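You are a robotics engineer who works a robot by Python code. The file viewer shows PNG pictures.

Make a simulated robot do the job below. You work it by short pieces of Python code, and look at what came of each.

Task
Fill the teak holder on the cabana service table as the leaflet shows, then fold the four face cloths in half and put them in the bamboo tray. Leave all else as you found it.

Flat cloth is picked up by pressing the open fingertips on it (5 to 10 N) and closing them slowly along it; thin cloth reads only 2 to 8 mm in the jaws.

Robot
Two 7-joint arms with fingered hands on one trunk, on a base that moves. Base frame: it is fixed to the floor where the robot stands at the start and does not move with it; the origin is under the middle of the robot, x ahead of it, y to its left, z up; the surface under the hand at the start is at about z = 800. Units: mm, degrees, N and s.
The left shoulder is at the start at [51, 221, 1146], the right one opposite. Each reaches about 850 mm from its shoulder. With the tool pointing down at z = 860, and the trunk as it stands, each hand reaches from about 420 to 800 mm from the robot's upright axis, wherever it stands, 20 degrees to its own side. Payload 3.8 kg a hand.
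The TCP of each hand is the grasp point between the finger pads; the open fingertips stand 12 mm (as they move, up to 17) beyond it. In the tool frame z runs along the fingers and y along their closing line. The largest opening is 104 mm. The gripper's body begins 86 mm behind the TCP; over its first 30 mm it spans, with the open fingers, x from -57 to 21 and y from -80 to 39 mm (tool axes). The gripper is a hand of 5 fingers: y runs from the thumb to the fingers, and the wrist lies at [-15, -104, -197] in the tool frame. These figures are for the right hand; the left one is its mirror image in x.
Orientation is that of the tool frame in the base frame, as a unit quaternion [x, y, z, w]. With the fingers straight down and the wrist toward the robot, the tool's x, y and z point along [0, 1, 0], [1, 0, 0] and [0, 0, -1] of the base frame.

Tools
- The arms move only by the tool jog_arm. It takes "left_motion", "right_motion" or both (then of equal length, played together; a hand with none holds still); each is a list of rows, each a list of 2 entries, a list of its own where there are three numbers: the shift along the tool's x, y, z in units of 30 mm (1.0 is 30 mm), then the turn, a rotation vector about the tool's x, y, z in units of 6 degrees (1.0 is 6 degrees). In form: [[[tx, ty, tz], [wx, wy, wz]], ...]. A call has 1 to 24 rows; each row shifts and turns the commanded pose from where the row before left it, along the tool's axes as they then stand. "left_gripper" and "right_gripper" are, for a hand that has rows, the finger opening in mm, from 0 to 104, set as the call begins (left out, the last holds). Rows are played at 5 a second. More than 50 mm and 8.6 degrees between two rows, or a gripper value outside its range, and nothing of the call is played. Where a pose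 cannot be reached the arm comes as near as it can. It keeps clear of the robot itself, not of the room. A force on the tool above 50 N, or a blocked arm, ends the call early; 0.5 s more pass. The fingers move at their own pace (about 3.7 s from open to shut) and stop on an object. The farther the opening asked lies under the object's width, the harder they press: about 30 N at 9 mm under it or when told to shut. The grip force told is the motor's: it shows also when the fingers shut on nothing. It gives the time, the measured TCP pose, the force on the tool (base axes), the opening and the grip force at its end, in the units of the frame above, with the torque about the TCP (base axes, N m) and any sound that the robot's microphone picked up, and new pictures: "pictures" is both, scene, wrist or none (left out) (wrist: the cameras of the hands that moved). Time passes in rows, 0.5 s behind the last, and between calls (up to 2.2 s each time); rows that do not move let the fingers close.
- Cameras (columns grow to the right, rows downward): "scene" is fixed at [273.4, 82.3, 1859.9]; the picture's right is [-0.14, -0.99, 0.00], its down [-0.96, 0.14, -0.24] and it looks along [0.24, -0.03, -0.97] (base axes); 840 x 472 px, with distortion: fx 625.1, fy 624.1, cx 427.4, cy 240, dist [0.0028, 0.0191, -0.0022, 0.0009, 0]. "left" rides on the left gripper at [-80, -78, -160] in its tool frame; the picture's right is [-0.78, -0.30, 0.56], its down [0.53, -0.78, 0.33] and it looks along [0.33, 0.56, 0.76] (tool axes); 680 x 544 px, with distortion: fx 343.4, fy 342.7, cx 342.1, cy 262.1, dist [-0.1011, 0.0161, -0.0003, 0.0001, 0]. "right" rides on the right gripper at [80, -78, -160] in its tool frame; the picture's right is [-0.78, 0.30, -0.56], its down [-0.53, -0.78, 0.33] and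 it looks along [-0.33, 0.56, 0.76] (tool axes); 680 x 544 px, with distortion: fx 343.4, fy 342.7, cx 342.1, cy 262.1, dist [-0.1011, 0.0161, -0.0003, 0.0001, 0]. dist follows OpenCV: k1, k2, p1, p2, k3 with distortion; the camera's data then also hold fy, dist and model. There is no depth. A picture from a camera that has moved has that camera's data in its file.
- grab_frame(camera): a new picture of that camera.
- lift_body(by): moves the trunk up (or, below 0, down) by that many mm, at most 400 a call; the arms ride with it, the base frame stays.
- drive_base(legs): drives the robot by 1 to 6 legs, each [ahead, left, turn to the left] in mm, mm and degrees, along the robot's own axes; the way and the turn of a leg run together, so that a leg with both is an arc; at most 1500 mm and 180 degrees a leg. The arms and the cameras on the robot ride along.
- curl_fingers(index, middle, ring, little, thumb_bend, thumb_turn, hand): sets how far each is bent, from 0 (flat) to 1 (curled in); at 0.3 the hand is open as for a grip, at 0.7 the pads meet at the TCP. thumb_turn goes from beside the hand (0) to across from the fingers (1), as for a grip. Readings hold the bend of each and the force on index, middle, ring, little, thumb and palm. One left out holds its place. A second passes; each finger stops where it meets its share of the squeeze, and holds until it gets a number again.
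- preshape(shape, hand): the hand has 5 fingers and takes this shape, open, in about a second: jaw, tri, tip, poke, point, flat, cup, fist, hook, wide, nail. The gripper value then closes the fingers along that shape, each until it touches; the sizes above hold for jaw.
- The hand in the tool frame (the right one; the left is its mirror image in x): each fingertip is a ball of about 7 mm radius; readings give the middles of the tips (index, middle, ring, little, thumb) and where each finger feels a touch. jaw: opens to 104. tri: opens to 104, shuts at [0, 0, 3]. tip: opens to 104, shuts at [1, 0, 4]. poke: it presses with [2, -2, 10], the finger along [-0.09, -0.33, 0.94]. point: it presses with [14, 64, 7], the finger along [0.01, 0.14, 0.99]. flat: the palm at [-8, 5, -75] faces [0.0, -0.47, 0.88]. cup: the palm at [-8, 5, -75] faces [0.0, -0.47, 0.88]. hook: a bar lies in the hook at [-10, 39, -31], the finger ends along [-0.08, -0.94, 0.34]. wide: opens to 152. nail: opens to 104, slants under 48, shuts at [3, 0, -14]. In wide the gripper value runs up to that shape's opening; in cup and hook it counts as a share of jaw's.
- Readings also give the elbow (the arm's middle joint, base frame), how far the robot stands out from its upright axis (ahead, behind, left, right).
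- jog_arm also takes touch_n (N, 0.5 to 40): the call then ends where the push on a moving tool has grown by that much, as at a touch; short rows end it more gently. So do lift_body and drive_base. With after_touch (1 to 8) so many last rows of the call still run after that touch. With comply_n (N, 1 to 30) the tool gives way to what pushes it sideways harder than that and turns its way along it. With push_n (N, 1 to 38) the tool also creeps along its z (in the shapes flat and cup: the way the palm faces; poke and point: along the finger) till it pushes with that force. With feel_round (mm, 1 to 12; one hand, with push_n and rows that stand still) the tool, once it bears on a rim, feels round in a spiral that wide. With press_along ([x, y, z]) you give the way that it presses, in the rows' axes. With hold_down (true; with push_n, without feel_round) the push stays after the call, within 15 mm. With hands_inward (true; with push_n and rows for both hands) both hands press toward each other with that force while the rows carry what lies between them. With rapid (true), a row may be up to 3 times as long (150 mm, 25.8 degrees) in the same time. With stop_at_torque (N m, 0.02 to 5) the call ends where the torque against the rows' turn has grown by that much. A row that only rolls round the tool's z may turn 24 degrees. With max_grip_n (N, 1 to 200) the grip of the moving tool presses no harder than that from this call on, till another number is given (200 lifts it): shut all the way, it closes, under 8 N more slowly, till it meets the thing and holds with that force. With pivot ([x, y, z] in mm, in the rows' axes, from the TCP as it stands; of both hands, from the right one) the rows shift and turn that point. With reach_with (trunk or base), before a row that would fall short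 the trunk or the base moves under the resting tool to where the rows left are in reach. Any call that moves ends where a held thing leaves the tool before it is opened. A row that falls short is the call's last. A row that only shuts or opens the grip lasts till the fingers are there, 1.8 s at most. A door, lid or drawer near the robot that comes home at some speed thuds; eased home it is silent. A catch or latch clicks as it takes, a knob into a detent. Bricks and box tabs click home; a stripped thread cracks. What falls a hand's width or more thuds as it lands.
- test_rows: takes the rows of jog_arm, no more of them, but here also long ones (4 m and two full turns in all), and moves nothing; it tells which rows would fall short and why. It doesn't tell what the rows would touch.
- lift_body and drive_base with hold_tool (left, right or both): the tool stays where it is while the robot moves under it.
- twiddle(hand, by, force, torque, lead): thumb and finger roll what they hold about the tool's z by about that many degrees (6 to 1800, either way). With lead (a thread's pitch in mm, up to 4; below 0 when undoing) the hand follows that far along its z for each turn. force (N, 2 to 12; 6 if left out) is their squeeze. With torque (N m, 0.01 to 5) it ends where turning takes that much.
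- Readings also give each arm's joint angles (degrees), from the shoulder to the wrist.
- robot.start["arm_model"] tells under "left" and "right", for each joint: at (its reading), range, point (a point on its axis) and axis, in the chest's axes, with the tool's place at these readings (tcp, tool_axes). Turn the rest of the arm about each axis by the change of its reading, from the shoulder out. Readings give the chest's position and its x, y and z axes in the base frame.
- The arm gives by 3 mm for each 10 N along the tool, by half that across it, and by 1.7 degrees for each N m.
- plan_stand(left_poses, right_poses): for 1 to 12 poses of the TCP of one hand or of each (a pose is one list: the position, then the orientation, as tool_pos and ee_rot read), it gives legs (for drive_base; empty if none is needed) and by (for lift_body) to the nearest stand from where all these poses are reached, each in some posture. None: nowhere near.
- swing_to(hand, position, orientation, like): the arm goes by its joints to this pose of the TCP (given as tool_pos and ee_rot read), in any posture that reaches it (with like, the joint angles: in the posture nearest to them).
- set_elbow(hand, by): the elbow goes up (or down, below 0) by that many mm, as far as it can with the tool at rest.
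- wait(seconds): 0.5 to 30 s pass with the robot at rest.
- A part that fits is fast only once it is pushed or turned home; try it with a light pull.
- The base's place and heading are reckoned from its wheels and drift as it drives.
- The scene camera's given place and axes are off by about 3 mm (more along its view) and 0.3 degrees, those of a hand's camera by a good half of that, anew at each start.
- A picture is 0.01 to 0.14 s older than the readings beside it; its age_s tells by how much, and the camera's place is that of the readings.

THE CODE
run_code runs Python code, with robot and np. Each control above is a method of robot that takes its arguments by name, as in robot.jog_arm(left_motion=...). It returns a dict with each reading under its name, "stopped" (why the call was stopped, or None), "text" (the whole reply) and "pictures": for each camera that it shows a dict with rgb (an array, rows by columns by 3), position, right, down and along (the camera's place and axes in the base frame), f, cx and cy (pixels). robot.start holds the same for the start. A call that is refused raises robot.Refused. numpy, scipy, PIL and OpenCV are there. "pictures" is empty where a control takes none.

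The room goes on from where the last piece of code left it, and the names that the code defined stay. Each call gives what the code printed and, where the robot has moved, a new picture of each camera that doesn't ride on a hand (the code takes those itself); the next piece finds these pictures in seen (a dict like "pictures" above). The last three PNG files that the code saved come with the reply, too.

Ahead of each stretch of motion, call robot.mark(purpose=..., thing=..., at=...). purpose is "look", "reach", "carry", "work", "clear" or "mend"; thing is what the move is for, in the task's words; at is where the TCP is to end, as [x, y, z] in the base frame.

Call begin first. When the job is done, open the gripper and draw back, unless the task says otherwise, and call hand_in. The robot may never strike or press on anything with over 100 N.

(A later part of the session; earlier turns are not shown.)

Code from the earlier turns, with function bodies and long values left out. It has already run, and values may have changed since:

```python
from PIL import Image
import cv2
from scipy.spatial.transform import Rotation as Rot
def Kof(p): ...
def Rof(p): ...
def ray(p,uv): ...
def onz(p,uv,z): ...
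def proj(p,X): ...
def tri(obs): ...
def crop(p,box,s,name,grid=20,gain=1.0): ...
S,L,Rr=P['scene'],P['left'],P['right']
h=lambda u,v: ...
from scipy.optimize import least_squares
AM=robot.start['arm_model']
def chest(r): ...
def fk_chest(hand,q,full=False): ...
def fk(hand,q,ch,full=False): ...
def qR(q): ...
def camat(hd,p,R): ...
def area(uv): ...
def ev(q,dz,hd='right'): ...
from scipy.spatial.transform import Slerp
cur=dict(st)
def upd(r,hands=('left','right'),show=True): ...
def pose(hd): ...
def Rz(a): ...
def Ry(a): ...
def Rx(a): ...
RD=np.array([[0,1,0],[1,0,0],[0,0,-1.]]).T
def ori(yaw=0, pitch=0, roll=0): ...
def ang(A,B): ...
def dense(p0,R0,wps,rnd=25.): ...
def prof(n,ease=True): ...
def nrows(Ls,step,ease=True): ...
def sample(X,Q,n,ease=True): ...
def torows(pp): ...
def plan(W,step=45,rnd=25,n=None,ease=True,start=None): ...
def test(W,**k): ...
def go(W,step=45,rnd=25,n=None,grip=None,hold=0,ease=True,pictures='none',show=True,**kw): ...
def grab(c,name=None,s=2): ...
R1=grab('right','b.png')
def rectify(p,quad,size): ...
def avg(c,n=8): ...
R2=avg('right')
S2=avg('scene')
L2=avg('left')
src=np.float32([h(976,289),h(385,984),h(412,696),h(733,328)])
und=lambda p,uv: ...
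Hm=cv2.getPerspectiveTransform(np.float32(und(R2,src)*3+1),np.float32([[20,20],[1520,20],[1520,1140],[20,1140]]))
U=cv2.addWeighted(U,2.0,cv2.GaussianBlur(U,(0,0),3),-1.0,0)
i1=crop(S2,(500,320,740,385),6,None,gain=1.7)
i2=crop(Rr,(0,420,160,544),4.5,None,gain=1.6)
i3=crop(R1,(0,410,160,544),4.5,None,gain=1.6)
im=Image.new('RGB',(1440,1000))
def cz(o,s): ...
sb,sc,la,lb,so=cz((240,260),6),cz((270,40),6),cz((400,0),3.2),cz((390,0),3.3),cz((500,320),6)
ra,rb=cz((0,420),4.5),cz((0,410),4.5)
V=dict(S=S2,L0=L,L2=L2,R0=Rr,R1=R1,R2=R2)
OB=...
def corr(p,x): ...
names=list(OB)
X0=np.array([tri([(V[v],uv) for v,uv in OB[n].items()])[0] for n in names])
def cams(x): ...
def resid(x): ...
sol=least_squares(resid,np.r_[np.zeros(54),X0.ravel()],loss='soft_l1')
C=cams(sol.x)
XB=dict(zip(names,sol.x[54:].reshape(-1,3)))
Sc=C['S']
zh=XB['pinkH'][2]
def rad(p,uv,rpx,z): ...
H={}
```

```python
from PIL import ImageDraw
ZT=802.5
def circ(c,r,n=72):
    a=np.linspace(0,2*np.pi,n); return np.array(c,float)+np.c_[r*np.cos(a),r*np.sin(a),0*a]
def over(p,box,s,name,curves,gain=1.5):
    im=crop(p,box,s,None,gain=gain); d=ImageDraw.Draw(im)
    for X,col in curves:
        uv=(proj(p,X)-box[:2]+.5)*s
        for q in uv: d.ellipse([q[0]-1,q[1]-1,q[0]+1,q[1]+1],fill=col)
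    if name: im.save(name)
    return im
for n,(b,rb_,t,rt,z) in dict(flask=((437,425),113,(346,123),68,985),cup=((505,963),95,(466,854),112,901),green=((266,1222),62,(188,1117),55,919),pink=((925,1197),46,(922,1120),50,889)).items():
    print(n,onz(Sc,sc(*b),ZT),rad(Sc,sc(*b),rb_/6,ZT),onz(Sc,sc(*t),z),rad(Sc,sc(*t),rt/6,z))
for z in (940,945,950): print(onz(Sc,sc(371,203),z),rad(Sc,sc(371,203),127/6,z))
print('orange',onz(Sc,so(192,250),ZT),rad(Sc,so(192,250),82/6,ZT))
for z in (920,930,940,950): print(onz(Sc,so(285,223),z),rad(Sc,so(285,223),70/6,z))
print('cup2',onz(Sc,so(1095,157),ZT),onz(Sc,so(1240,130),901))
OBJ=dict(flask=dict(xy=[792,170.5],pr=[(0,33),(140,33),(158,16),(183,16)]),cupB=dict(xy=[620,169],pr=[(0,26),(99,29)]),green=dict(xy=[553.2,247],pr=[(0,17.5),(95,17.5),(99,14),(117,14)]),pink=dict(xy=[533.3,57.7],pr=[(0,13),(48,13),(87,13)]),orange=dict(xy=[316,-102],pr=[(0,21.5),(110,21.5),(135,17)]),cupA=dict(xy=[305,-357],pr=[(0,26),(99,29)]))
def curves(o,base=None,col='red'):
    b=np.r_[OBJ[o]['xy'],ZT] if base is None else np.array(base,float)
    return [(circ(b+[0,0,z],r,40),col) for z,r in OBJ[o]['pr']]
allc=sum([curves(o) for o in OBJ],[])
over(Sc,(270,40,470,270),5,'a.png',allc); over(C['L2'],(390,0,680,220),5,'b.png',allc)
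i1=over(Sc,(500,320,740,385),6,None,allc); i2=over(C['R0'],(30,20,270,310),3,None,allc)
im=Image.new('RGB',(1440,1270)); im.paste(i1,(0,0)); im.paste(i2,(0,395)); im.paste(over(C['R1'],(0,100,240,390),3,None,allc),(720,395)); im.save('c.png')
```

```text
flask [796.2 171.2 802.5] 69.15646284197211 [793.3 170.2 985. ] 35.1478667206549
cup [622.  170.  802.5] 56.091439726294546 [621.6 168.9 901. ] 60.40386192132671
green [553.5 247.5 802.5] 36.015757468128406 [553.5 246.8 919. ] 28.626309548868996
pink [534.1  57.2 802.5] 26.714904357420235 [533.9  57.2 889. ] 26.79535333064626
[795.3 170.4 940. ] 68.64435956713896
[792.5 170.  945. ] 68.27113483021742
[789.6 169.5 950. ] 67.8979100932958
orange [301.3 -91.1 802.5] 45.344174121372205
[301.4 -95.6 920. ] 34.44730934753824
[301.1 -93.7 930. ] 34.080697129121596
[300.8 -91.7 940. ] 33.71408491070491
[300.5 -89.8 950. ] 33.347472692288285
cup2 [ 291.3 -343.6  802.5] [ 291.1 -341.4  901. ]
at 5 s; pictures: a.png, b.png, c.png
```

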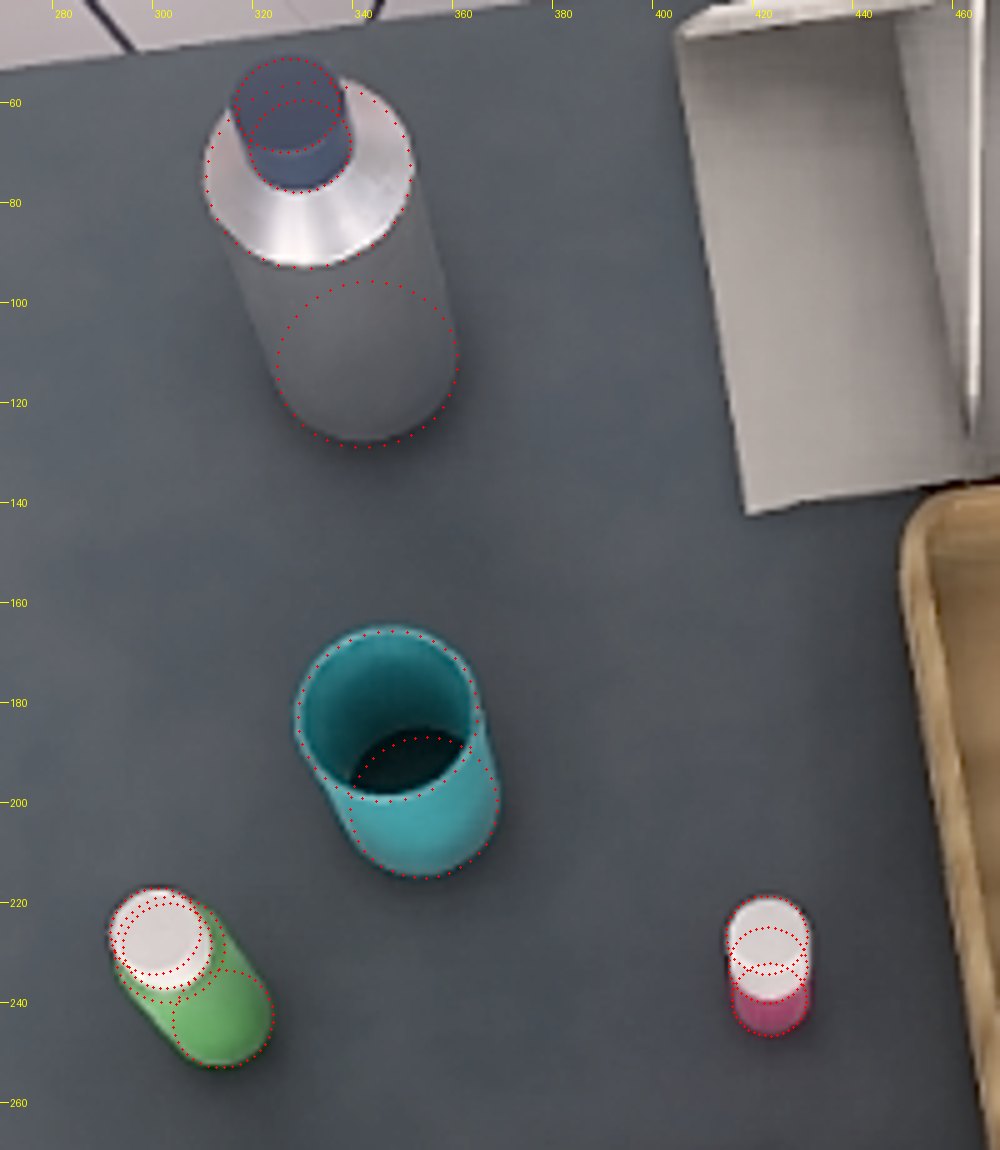

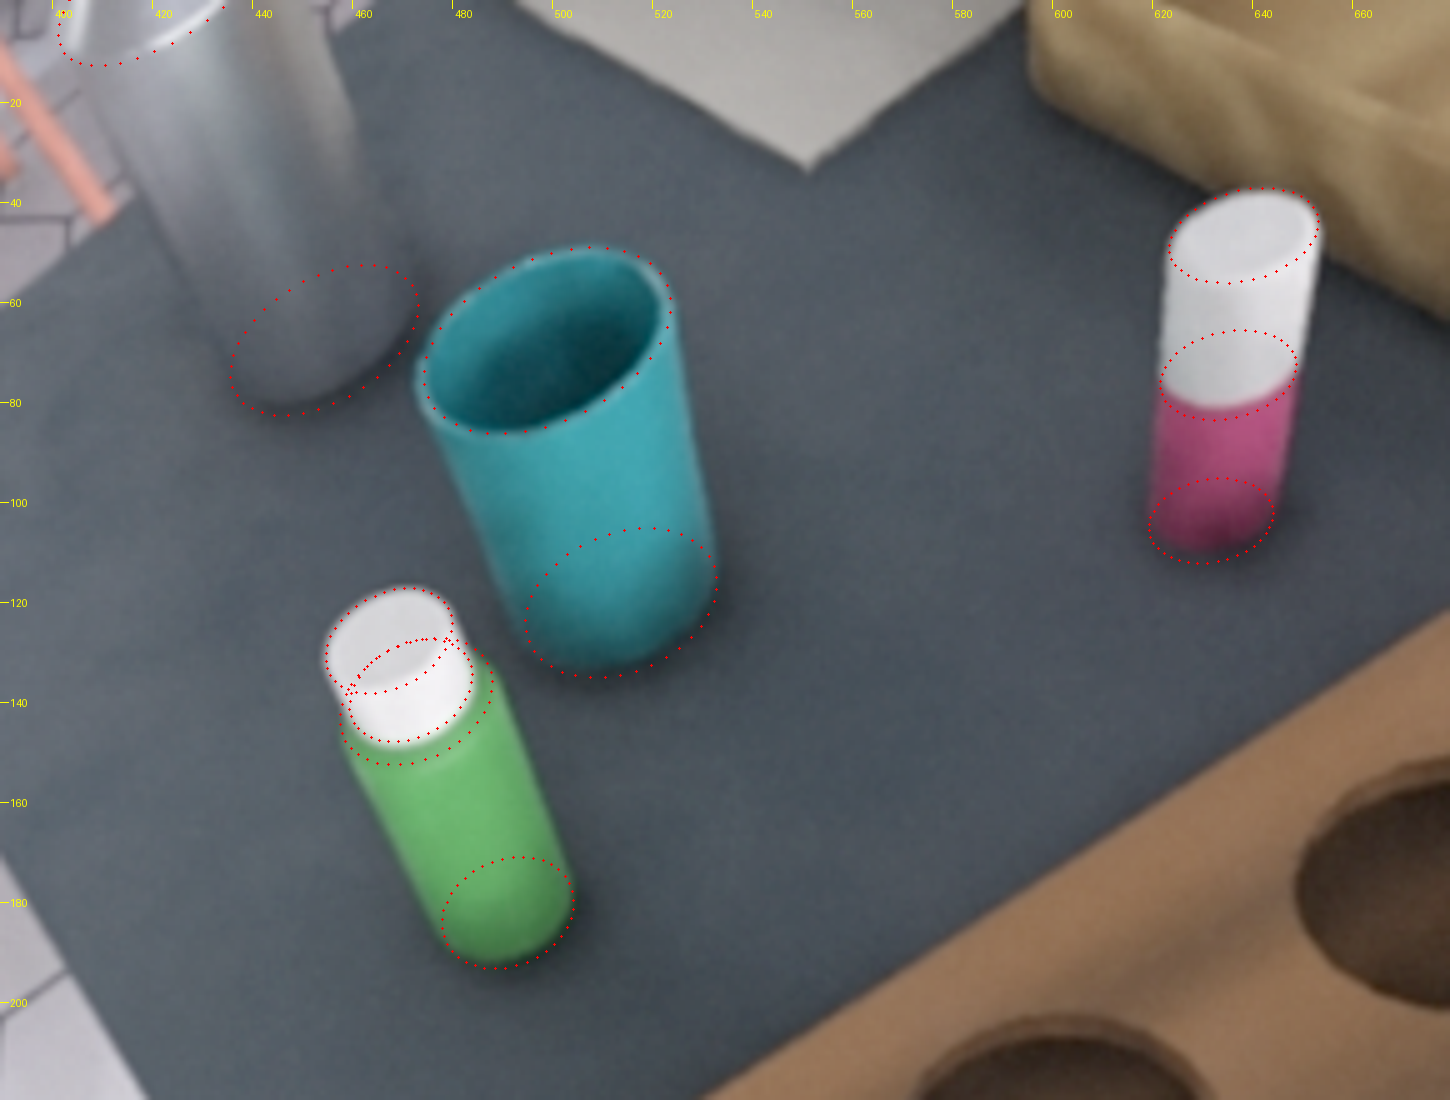

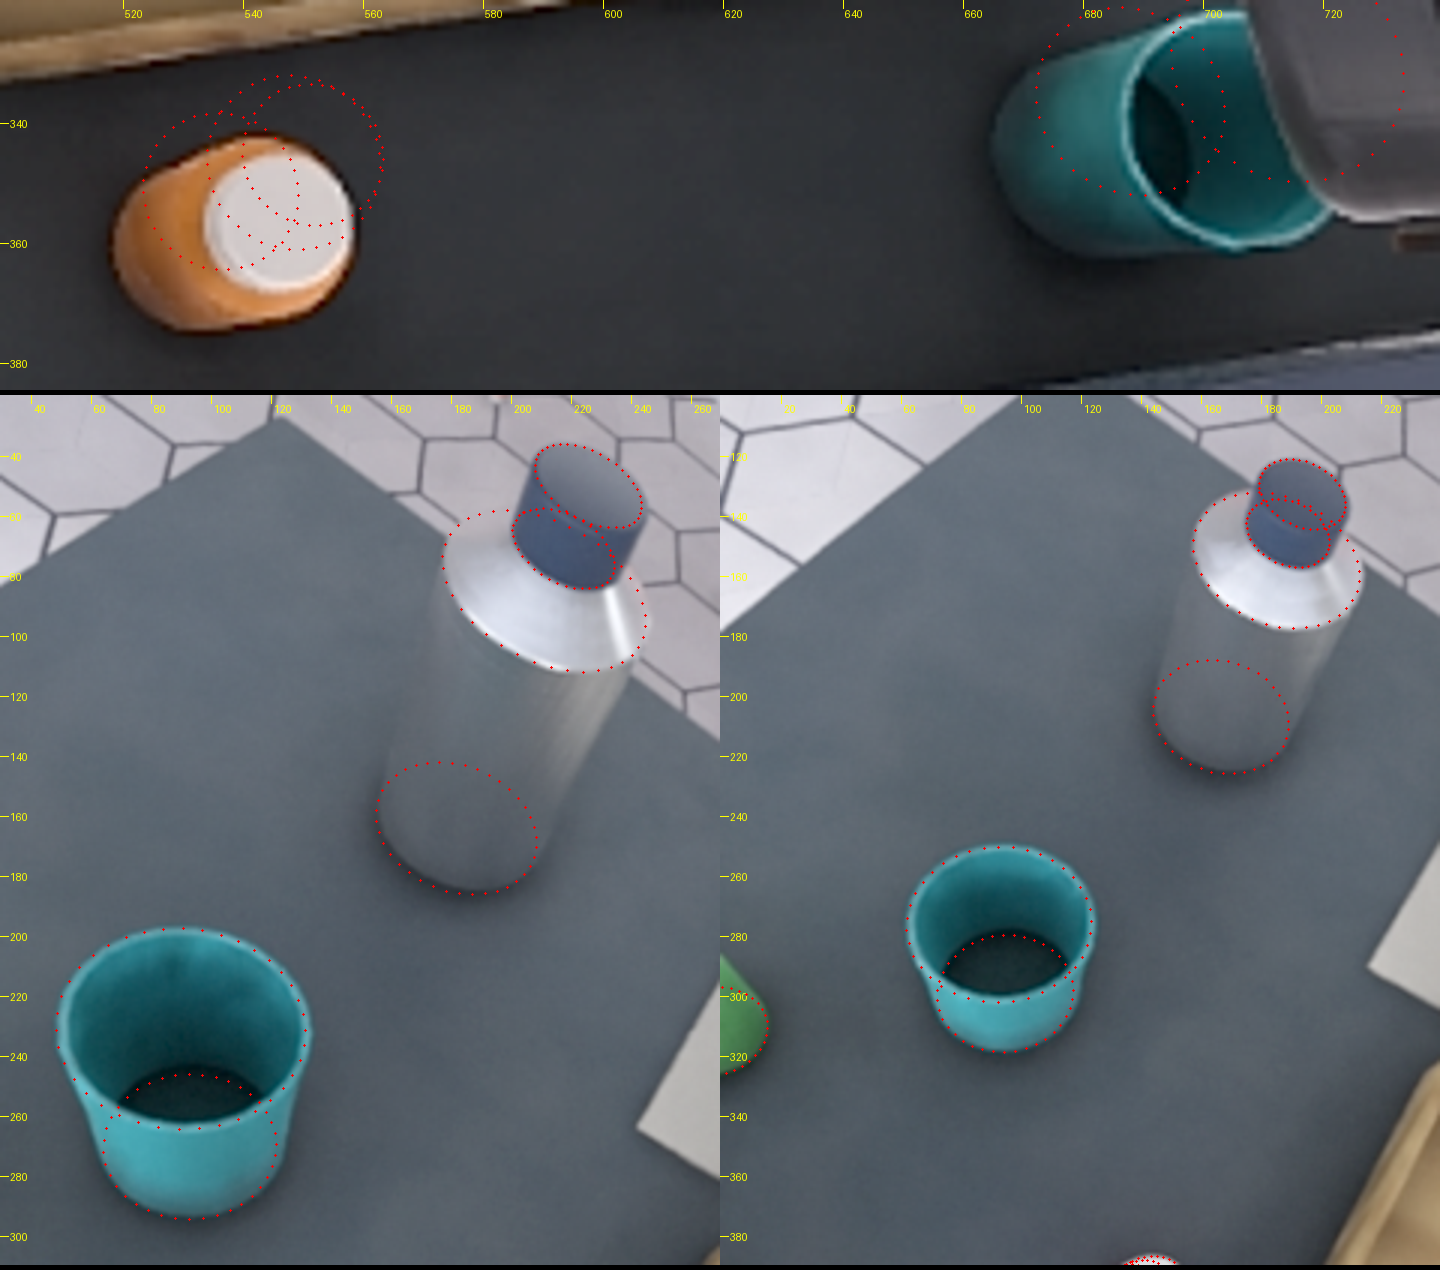

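```python
OBJ['flask']['pr']=[(0,33.5),(140,33.5),(158,17),(183,17)]
OBJ['orange']=dict(xy=[301,-91.5],pr=[(0,22),(112,22),(118,17),(138,17)])
OBJ['cupA']=dict(xy=[291,-342],pr=[(0,27),(99,30)]); OBJ['cupB']['pr']=[(0,27),(99,30)]; OBJ['cupB']['xy']=[620.5,169]
def gori(hd,yaw,tilt=0):
    return Rz(yaw)@RD@Ry(-tilt if hd=='left' else tilt)
def ik(hd,p,R,ch,q0=None,elb=None):
    rg=np.array(AM[hd]['range']); q0=np.array(cur[hd+'_joint angles'] if q0 is None else q0,float); q0=np.clip(q0,rg[:,0]+2.1,rg[:,1]-2.1)
    def f(q):
        a,b=fk(hd,q,ch); return np.r_[a-p,Rot.from_matrix(R.T@b).as_rotvec()*200,(q-q0)*.01]
    s=least_squares(f,q0,bounds=(rg[:,0]+2,rg[:,1]-2)); return s.x,np.linalg.norm(s.fun[:6])
def chz(dz): # dz relative to the start height
    f=dz/121.5; a=8.14+(2.03-8.14)*f
    return np.array([11.3-30.5*f,0,1151.7+dz]),Ry(a)
def pq(p,R): return [float(v) for v in p]+Rot.from_matrix(R).as_quat().tolist()
for dz in (0,40,80,120):
    ch=chz(dz); print('dz',dz)
    for nm,hd,p,yaw,t in [('flask pick','left',[792,170,920],45,40),('flask cap','left',[792,170,972],45,35),('flask put','left',[320,108,925],-35,40),('flask put hi','left',[320,108,990],-35,40),
       ('or pick','right',[301,-91,925],60,0),('or put','right',[314,197,930],35,0),('or put hi','right',[314,197,985],35,0),('gr pick','left',[553,247,905],-20,0),('gr put','left',[313,277,910],-70,0),('gr put hi','left',[313,277,965],-70,0),
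       ('cupA','right',[291,-342,885],70,0),('cupA put','right',[405,108,890],80,0),('cupB','left',[620,169,885],-30,0),('cupB put','left',[404,199,890],-45,0),('pink','left',[533,58,875],-40,0),('pink put','left',[403,279,880],-40,0)]:
        q,e=ik(hd,np.array(p,float),gori(hd,yaw,t),ch,q0=[30,30,0,100,0,-70,0]); print('  ',nm,q.round(),round(e,1),fk(hd,q,ch,True)[2][[3,5]].round().tolist())
```

```text
dz 0
   flask pick [ 60.  -6.   5.  55. -11. -55.  59.] 0.0 [[299.0, 194.0, 992.0], [620.0, 194.0, 1061.0]]
   flask cap [ 68.  -5.   1.  53. -12. -64.  59.] 0.0 [[316.0, 197.0, 1024.0], [630.0, 185.0, 1125.0]]
   flask put [   3.   14.   10.  138.   69. -103.   10.] 0.0 [[56.0, 294.0, 862.0], [314.0, 281.0, 1066.0]]
   flask put hi [  15.   16.   10.  140.   76. -108.   23.] 0.0 [[112.0, 308.0, 873.0], [314.0, 281.0, 1131.0]]
   or pick [ 71.  69. -67. 142.  81. -62.  10.] 30.7 [[171.0, -484.0, 1097.0], [307.0, -185.0, 1124.0]]
   or put [  26.  -21.  -60.  113.  -12. -106.   22.] 0.0 [[145.0, -94.0, 899.0], [237.0, 125.0, 1127.0]]
   or put hi [  52.  -16.  -63.  113.   14. -113.   43.] 0.0 [[251.0, -117.0, 959.0], [237.0, 125.0, 1182.0]]
   gr pick [ 33.  21.  -1. 107.  32. -94.  -9.] 0.0 [[193.0, 325.0, 912.0], [460.0, 297.0, 1102.0]]
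   gr put [  -0.   28.   30.  136.   79. -113.  -46.] 0.0 [[40.0, 372.0, 895.0], [291.0, 380.0, 1107.0]]
   gr put hi [   6.   37.   31.  136.   90. -113.  -36.] 0.0 [[67.0, 410.0, 923.0], [291.0, 380.0, 1162.0]]
   cupA [  -9.   29.   41.  129.   82. -113.  -59.] 0.0 [[1.0, -379.0, 904.0], [269.0, -445.0, 1082.0]]
   cupA put [ 36.  -3. -37. 106.  38. -97. -25.] 0.0 [[208.0, -188.0, 901.0], [402.0, 3.0, 1087.0]]
   cupB [ 45.  11.  -9.  87.  29. -87. -18.] 0.0 [[246.0, 273.0, 934.0], [537.0, 234.0, 1082.0]]
   cupB put [ 10.  28.   5. 133.  52. -96. -18.] 0.0 [[88.0, 361.0, 891.0], [341.0, 283.0, 1087.0]]
   pink [ 35.   8. -20. 105.  28. -90. -11.] 0.0 [[207.0, 252.0, 900.0], [463.0, 137.0, 1072.0]]
   pink put [  5.  26.  19. 129.  55. -98. -28.] 0.0 [[65.0, 356.0, 886.0], [333.0, 358.0, 1077.0]]
dz 40
   flask pick [ 60.  -5.   5.  46. -12. -47.  60.] 0.0 [[292.0, 197.0, 1038.0], [620.0, 194.0, 1061.0]]
   flask cap [ 65.  -5.   2.  46. -13. -57.  61.] 0.0 [[306.0, 199.0, 1065.0], [630.0, 185.0, 1125.0]]
   flask put [ -2.  12.   8. 133.  66. -99.   2.] 0.0 [[28.0, 288.0, 902.0], [314.0, 281.0, 1066.0]]
   flask put hi [   7.   14.    9.  137.   71. -106.   14.] 0.0 [[74.0, 295.0, 906.0], [314.0, 281.0, 1131.0]]
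   or pick [ 33.  62. -41. 142.  67. -67.   5.] 19.2 [[131.0, -470.0, 1061.0], [290.0, -188.0, 1121.0]]
   or put [ 20. -17. -60. 111. -12. -99.  21.] 0.0 [[121.0, -110.0, 928.0], [237.0, 125.0, 1127.0]]
   or put hi [  28.  -21.  -59.  112.   -8. -107.   23.] 0.0 [[154.0, -93.0, 949.0], [237.0, 125.0, 1182.0]]
   gr pick [ 28.  20.  -2. 103.  31. -87. -11.] 0.0 [[172.0, 322.0, 945.0], [460.0, 297.0, 1102.0]]
   gr put [  -4.   23.   27.  132.   71. -111.  -54.] 0.0 [[20.0, 347.0, 924.0], [291.0, 380.0, 1107.0]]
   gr put hi [   1.   31.   28.  134.   81. -113.  -43.] 0.0 [[46.0, 382.0, 943.0], [291.0, 380.0, 1162.0]]
   cupA [  -9.   23.   38.  126.   73. -113.  -66.] 0.0 [[-6.0, -350.0, 928.0], [269.0, -445.0, 1082.0]]
   cupA put [ 31.  -2. -37. 102.  37. -91. -30.] 0.0 [[187.0, -195.0, 934.0], [402.0, 3.0, 1087.0]]
   cupB [ 41.  10.  -9.  82.  28. -80. -20.] 0.0 [[230.0, 269.0, 969.0], [537.0, 234.0, 1082.0]]
   cupB put [  4.  28.   2. 129.  50. -89. -22.] 0.0 [[62.0, 361.0, 931.0], [341.0, 283.0, 1087.0]]
   pink [ 31.   8. -20. 100.  27. -84. -14.] 0.0 [[187.0, 252.0, 935.0], [463.0, 137.0, 1072.0]]
   pink put [ -0.  25.  17. 125.  53. -91. -31.] 0.0 [[40.0, 354.0, 926.0], [333.0, 358.0, 1077.0]]
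dz 80
   flask pick [ 62.  -4.   5.  31. -14. -37.  64.] 0.0 [[294.0, 203.0, 1100.0], [620.0, 194.0, 1061.0]]
   flask cap [ 66.  -4.   1.  35. -13. -49.  63.] 0.0 [[301.0, 201.0, 1116.0], [630.0, 185.0, 1125.0]]
   flask put [ -6.  12.   7. 127.  64. -95.  -5.] 0.0 [[9.0, 283.0, 943.0], [314.0, 281.0, 1066.0]]
   flask put hi [   1.   12.    8.  133.   67. -102.    6.] 0.0 [[43.0, 288.0, 944.0], [314.0, 281.0, 1131.0]]
   or pick [  1.  39. -19. 142.  48. -80. -12.] 2.6 [[45.0, -399.0, 996.0], [266.0, -189.0, 1122.0]]
   or put [ 15. -15. -59. 107. -13. -91.  21.] 0.0 [[98.0, -123.0, 961.0], [237.0, 125.0, 1127.0]]
   or put hi [  21.  -18.  -58.  110.  -10. -100.   21.] 0.0 [[125.0, -106.0, 976.0], [237.0, 125.0, 1182.0]]
   gr pick [ 24.  20.  -3.  98.  30. -80. -13.] 0.0 [[155.0, 318.0, 981.0], [460.0, 297.0, 1102.0]]
   gr put [  -9.   23.   24.  128.   67. -104.  -59.] 0.0 [[-4.0, 347.0, 966.0], [291.0, 380.0, 1107.0]]
   gr put hi [  -2.   24.   26.  131.   71. -113.  -52.] 0.0 [[29.0, 351.0, 966.0], [291.0, 380.0, 1162.0]]
   cupA [ -12.   20.   34.  121.   68. -109.  -72.] 0.0 [[-19.0, -338.0, 964.0], [269.0, -445.0, 1082.0]]
   cupA put [ 27.  -1. -37.  97.  36. -85. -34.] 0.0 [[167.0, -197.0, 970.0], [402.0, 3.0, 1087.0]]
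   cupB [ 38.   9.  -9.  75.  28. -74. -23.] 0.0 [[218.0, 264.0, 1007.0], [537.0, 234.0, 1082.0]]
   cupB put [  0.  29.  -0. 124.  48. -82. -25.] 0.0 [[42.0, 361.0, 971.0], [341.0, 283.0, 1087.0]]
   pink [ 27.   8. -21.  94.  27. -77. -16.] 0.0 [[170.0, 250.0, 972.0], [463.0, 137.0, 1072.0]]
   pink put [ -4.  26.  13. 120.  51. -84. -34.] 0.0 [[22.0, 354.0, 968.0], [333.0, 358.0, 1077.0]]
dz 120
   flask pick [ 67.  -1. -10.  11.  -8. -23.  75.] 12.0 [[297.0, 208.0, 1172.0], [607.0, 194.0, 1062.0]]
   flask cap [ 73.  -3.  -5.  11. -12. -34.  70.] 3.7 [[306.0, 204.0, 1201.0], [625.0, 185.0, 1124.0]]
   flask put [ -9.  10.   6. 120.  62. -91. -11.] 0.0 [[-5.0, 277.0, 984.0], [314.0, 281.0, 1066.0]]
   flask put hi [ -4.  11.   7. 127.  64. -98.  -1.] 0.0 [[20.0, 282.0, 984.0], [314.0, 281.0, 1131.0]]
   or pick [ -6.  36. -20. 137.  44. -76. -18.] 0.0 [[16.0, -387.0, 1028.0], [262.0, -189.0, 1122.0]]
   or put [ 11. -13. -57. 103. -13. -84.  20.] 0.0 [[78.0, -132.0, 997.0], [237.0, 125.0, 1127.0]]
   or put hi [ 16. -15. -58. 107. -11. -93.  21.] 0.0 [[102.0, -119.0, 1007.0], [237.0, 125.0, 1182.0]]
   gr pick [ 22.  19.  -4.  91.  30. -74. -15.] 0.0 [[142.0, 312.0, 1019.0], [460.0, 297.0, 1102.0]]
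   gr put [-13.  24.  20. 122.  65. -98. -64.] 0.0 [[-21.0, 348.0, 1009.0], [291.0, 380.0, 1107.0]]
   gr put hi [  -8.   24.   23.  127.   68. -106.  -57.] 0.0 [[3.0, 349.0, 1007.0], [291.0, 380.0, 1162.0]]
   cupA [ -15.   21.   30.  115.   66. -102.  -77.] 0.0 [[-33.0, -339.0, 1007.0], [269.0, -445.0, 1082.0]]
   cupA put [ 24.  -2. -37.  91.  36. -80. -39.] 0.0 [[151.0, -196.0, 1008.0], [402.0, 3.0, 1087.0]]
   cupB [ 37.   8.  -8.  67.  27. -67. -27.] 0.0 [[210.0, 256.0, 1049.0], [537.0, 234.0, 1082.0]]
   cupB put [ -3.  29.  -3. 117.  47. -75. -28.] 0.0 [[29.0, 359.0, 1012.0], [341.0, 283.0, 1087.0]]
   pink [ 25.   7. -21.  87.  26. -71. -20.] 0.0 [[158.0, 245.0, 1012.0], [463.0, 137.0, 1072.0]]
   pink put [ -7.  26.  10. 113.  51. -77. -38.] 0.0 [[11.0, 353.0, 1009.0], [333.0, 358.0, 1077.0]]
at 5 s; pictures: none, as the robot has not moved
```

```python
def tpose(hd,p,R):
    p0,R0=pose(hd); r=robot.test_rows(**{hd+'_motion':torows([(p0,R0),(np.array(p,float),R)])}); return r['text']
for z,yaw,t in [(925,50,45),(928,55,55),(972,50,45)]:
    print(z,yaw,t,tpose('left',[792,170,z],gori('left',yaw,t)))
for yaw in (50,60,75):
  for z in (925,985):
    print(yaw,z,tpose('right',[301,-91,z],gori('right',yaw)))
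print(tpose('right',[314,197,985],gori('right',35)))
print(robot.plan_stand(left_poses=[pq([792,170,925],gori('left',50,45)),pq([320,108,930],gori('left',-35,45))],right_poses=[pq([301,-91,925],gori('right',60)),pq([301,-91,985],gori('right',60))])['text'])
```

```text
925 50 45 left hand would fall short: row 1 (row 1: the arm is stretched; short by 8.0 mm and 1.0 degrees; the last pose is in reach with the trunk moved by -100.0 mm; with reach_with the robot looks for a place from which the rows are in reach)
left fingertips at the last pose, as now bent (base frame): [[834.0, 211.0, 929.0], [826.0, 219.0, 916.0], [815.0, 229.0, 907.0], [795.0, 242.0, 909.0], [755.0, 124.0, 925.0]]
928 55 55 every row is in reach
left fingertips at the last pose, as now bent (base frame): [[830.0, 214.0, 933.0], [823.0, 220.0, 918.0], [813.0, 229.0, 907.0], [792.0, 240.0, 905.0], [759.0, 121.0, 928.0]]
972 50 45 every row is in reach
left fingertips at the last pose, as now bent (base frame): [[834.0, 211.0, 976.0], [826.0, 219.0, 963.0], [815.0, 229.0, 954.0], [795.0, 242.0, 956.0], [755.0, 124.0, 972.0]]
50 925 every row is in reach
right fingertips at the last pose, as now bent (base frame): [[333.0, -42.0, 922.0], [347.0, -52.0, 921.0], [360.0, -63.0, 925.0], [370.0, -74.0, 944.0], [263.0, -136.0, 923.0]]
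50 985 right hand would fall short: row 1 (row 1: joint 4 at its end (1 is at the shoulder); short by 8.0 mm and 2.0 degrees; the last pose is in reach with the trunk moved by 50.0 mm; with reach_with the robot looks for a place from which the rows are in reach)
right fingertips at the last pose, as now bent (base frame): [[333.0, -42.0, 982.0], [347.0, -52.0, 981.0], [360.0, -63.0, 985.0], [370.0, -74.0, 1004.0], [263.0, -136.0, 983.0]]
60 925 every row is in reach
right fingertips at the last pose, as now bent (base frame): [[324.0, -37.0, 922.0], [340.0, -45.0, 921.0], [354.0, -53.0, 925.0], [366.0, -63.0, 944.0], [271.0, -142.0, 923.0]]
60 985 every row is in reach
right fingertips at the last pose, as now bent (base frame): [[324.0, -37.0, 982.0], [340.0, -45.0, 981.0], [354.0, -53.0, 985.0], [366.0, -63.0, 1004.0], [271.0, -142.0, 983.0]]
75 925 every row is in reach
right fingertips at the last pose, as now bent (base frame): [[310.0, -33.0, 922.0], [326.0, -36.0, 921.0], [343.0, -41.0, 925.0], [357.0, -47.0, 944.0], [285.0, -147.0, 923.0]]
75 985 every row is in reach
right fingertips at the last pose, as now bent (base frame): [[310.0, -33.0, 982.0], [326.0, -36.0, 981.0], [343.0, -41.0, 985.0], [357.0, -47.0, 1004.0], [285.0, -147.0, 983.0]]
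every row is in reach
right fingertips at the last pose, as now bent (base frame): [[358.0, 236.0, 982.0], [368.0, 222.0, 981.0], [378.0, 208.0, 985.0], [385.0, 195.0, 1004.0], [265.0, 164.0, 983.0]]
legs: [[0.0, -75.0, 0.0], [0.0, 0.0, -15.0]]
by: -200.0
at 5 s; pictures: scene
```

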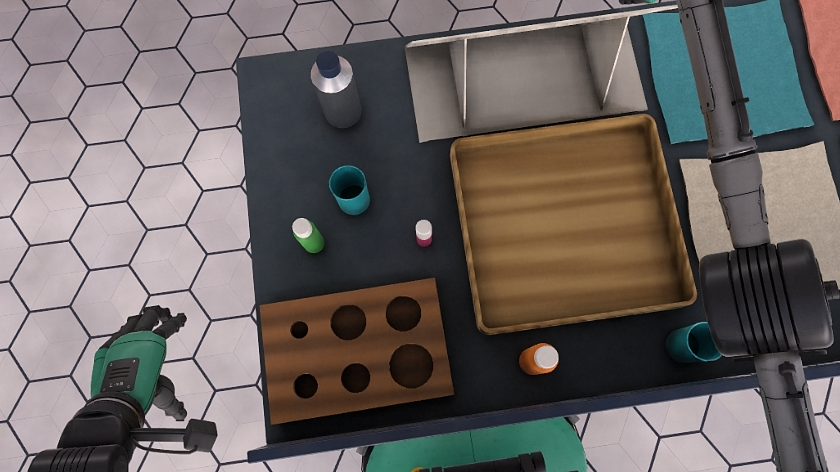

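```python
RF=gori('left',55,55); gF=np.array([792,170.5,928.])-RF@[0,0,3]
preF=gF-80*RF[:,2]
robot.mark(purpose='reach',thing='flask',at=gF.round().tolist())
upd(robot.lift_body(by=-25))
upd(robot.preshape(shape='tri',hand='left'),['left']); print(cur['left_fingertips'],cur['left_bend'])
RO=gori('right',62); preO=np.array([301,-91.5,995.])-RO@[-2,0,0]
pr,Rr_=pose('right')
W={'left':[(preF,RF)],'right':[(np.array([560,-140,1130.]),Slerp([0,1],Rot.from_matrix([Rr_,RO]))(0.36).as_matrix()),(preO,RO)]}
test(W,rnd=80);
```

```text
t 6.5 stopped: None | base [-2.0, 1.9, 0.2] chest [-15.9, -0.1, 1248.2]
  left {'tool_pos': [352.3, 388.0, 1036.7], 'contact_force': [-0.2, -0.2, -0.1], 'moment': [0.02, -0.03, 0.01], 'opening': 103.7, 'finger_force': 0.0, 'finger forces': [0.1, 0.0, 0.0, 0.1, 0.0, 0.0], 'joint angles': [-12.2, 37.8, 38.3, 136.0, 52.4, -94.4, 5.6]}
  right {'tool_pos': [748.5, -166.2, 1155.2], 'contact_force': [-0.1, -0.6, 0.2], 'moment': [0.07, 0.08, 0.01], 'opening': 103.7, 'finger_force': 0.0, 'finger forces': [0.0, 0.0, 0.1, 0.0, 0.0, 0.1], 'joint angles': [88.7, 1.0, -13.7, 25.8, 10.6, -82.5, 87.8]}
t 7.4 stopped: None | base [-2.0, 1.9, 0.2] chest [-14.8, 0.1, 1248.2]
  left {'tool_pos': [352.7, 388.0, 1036.0], 'contact_force': [0.0, -0.3, -0.1], 'moment': [0.04, -0.01, 0.02], 'opening': 102.1, 'finger_force': 0.1, 'finger forces': [0.0, 0.1, 0.1, 0.1, 0.1, 0.0], 'joint angles': [-12.2, 37.8, 38.3, 136.0, 52.4, -94.4, 5.6]}
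[[-7.5, 57.9, 3.2], [9.4, 59.6, 3.9], [24.9, -8.5, -50.9], [36.0, -8.5, -55.8], [-0.6, -58.8, 2.3]] [0.31, 0.3, 0.93, 0.92, 0.3, 0.97]
20 rows: right hand would fall short: row 20 (row 20: joint 4 at its end (1 is at the shoulder); short by 8.0 mm and 2.0 degrees; the last pose is in reach with the trunk moved by 50.0 mm; with reach_with the robot looks for a place from which the rows are in reach)
left fingertips at the last pose, as now bent (base frame): [[775.0, 252.0, 981.0], [768.0, 258.0, 966.0], [685.0, 235.0, 985.0], [676.0, 240.0, 979.0], [703.0, 160.0, 975.0]]
right fingertips at the last pose, as now bent (base frame): [[320.0, -36.0, 993.0], [335.0, -43.0, 992.0], [350.0, -51.0, 996.0], [363.0, -60.0, 1015.0], [270.0, -143.0, 994.0]]
at 7 s; pictures: scene
```

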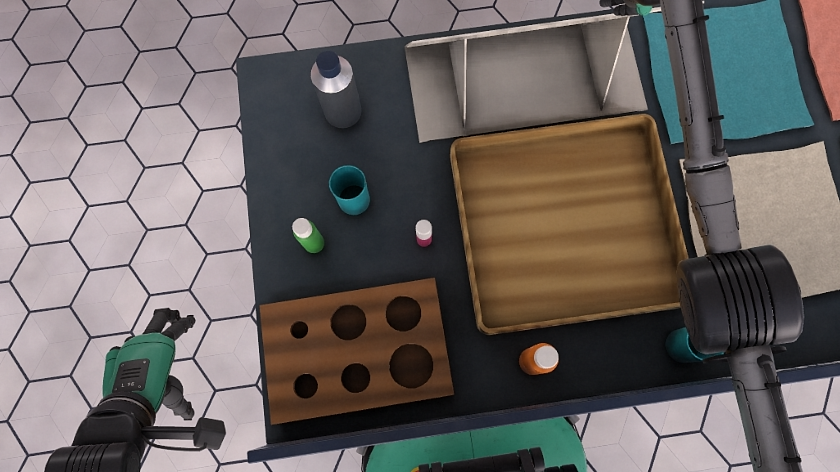

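```python
L3=avg('left',4)
p,R=pose('left')
def T(pts): return np.array([p+R@np.array(t,float) for t in pts])
ax=RF.T@[0,0,1]
cs=[(T(cur['left_fingertips']),'yellow')]
for v in (14,-10,-25):
    cs.append((T((circ([0,0,v],33.5,60))@RF+[0,0,3]),'red'))
over(L3,(200,170,440,480),4,'a.png',cs,gain=1.8)
crop(seen['scene'],(90,290,240,450),6,'b.png',gain=1.6)
```

```text
at 7 s; pictures: a.png, b.png
```

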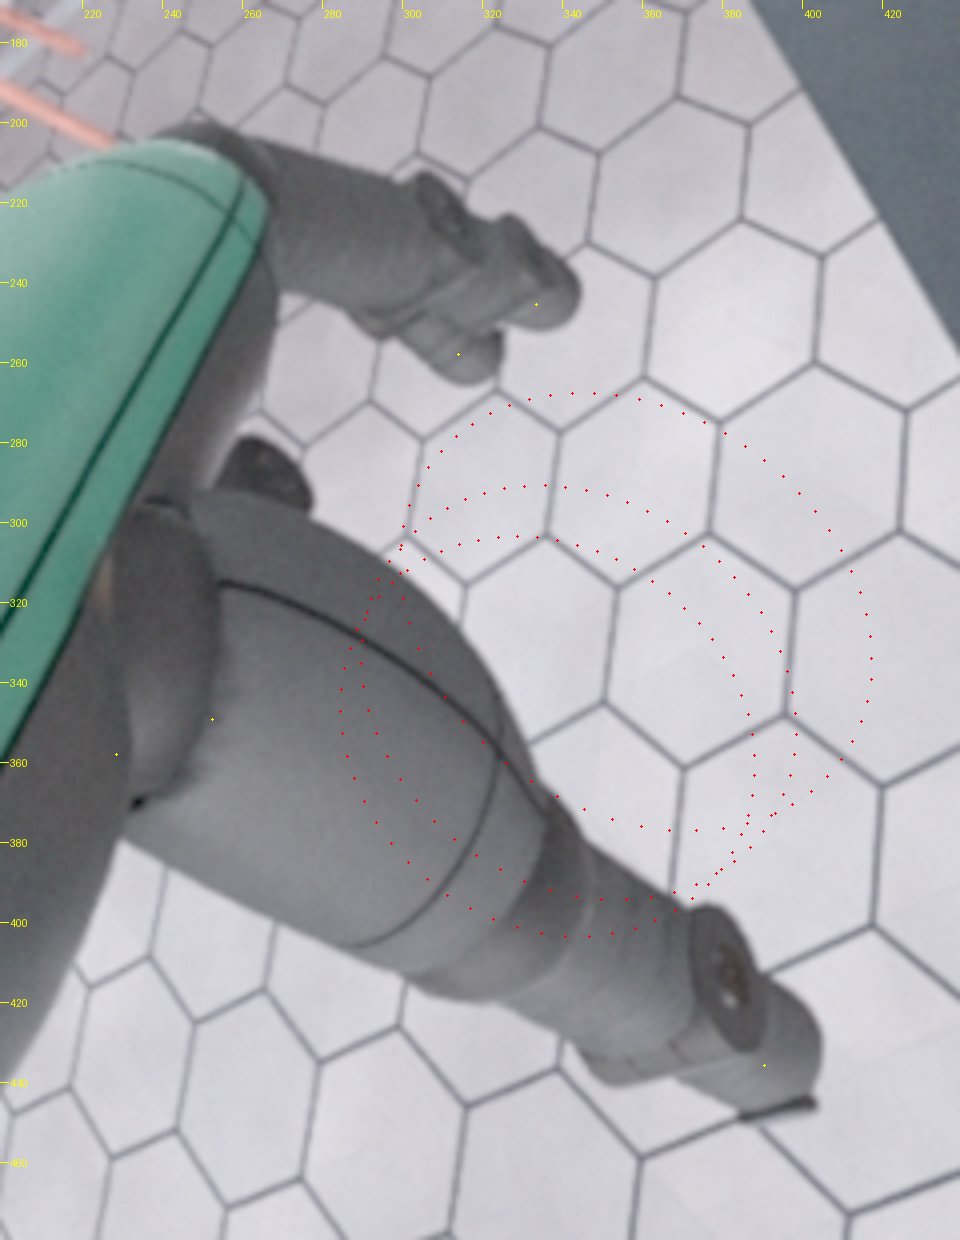

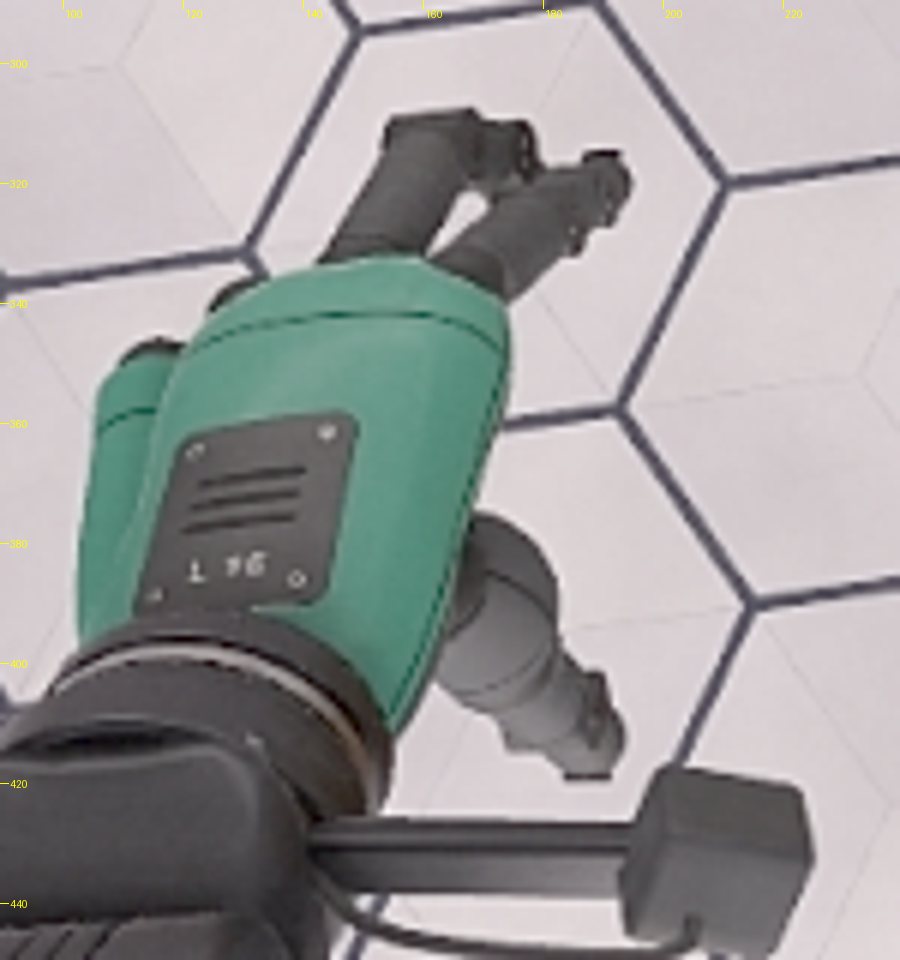

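```python
RO=gori('right',68); preO=np.array([301,-91.5,978.])-RO@[-2,0,0]
W={'left':[(preF,RF)],'right':[(np.array([560,-140,1130.]),Slerp([0,1],Rot.from_matrix([Rr_,RO]))(0.36).as_matrix()),(preO,RO)]}
r=test(W,rnd=80)
assert 'every row' in r['text']
go(W,rnd=80,grip={'right':62})
L4=avg('left',4); R4=avg('right',4)
allc=sum([curves(o) for o in OBJ],[])+[(circ(H[n],r),'cyan') for n,r in dict(pink=14.3,cupB=28.5,cupA=28.5,green=19.3,orange=23,flask=34.8).items()]
over(L4,(0,0,680,544),2,'a.png',curves('flask')); over(R4,(0,0,680,544),2,'b.png',curves('orange')+allc[-6:])
```

```text
20 rows: every row is in reach
left fingertips at the last pose, as now bent (base frame): [[775.0, 252.0, 981.0], [768.0, 258.0, 966.0], [685.0, 235.0, 985.0], [676.0, 240.0, 979.0], [703.0, 160.0, 975.0]]
right fingertips at the last pose, as now bent (base frame): [[314.0, -35.0, 976.0], [330.0, -40.0, 975.0], [346.0, -46.0, 979.0], [359.0, -54.0, 998.0], [276.0, -145.0, 977.0]]
t 11.8 stopped: None | base [-2.0, 1.9, 0.2] chest [-15.0, -0.2, 1248.2]
  left {'tool_pos': [736.4, 208.2, 976.1], 'contact_force': [-0.2, -0.1, 0.4], 'moment': [0.0, 0.03, 0.0], 'opening': 102.1, 'finger_force': 0.1, 'finger forces': [0.1, 0.0, 0.1, 0.0, 0.0, 0.0], 'joint angles': [38.2, 10.5, -13.8, 71.0, -5.0, -44.2, 91.2]}
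  right {'tool_pos': [298.6, -90.3, 978.8], 'contact_force': [-0.3, -0.2, 0.0], 'moment': [0.03, -0.04, -0.02], 'opening': 62.1, 'finger_force': 0.0, 'finger forces': [0.0, 0.0, 0.1, 0.1, 0.0, 0.0], 'joint angles': [9.5, 44.4, -20.4, 142.1, 60.9, -82.2, -13.1]}
at 12 s; pictures: scene, a.png, b.png
```

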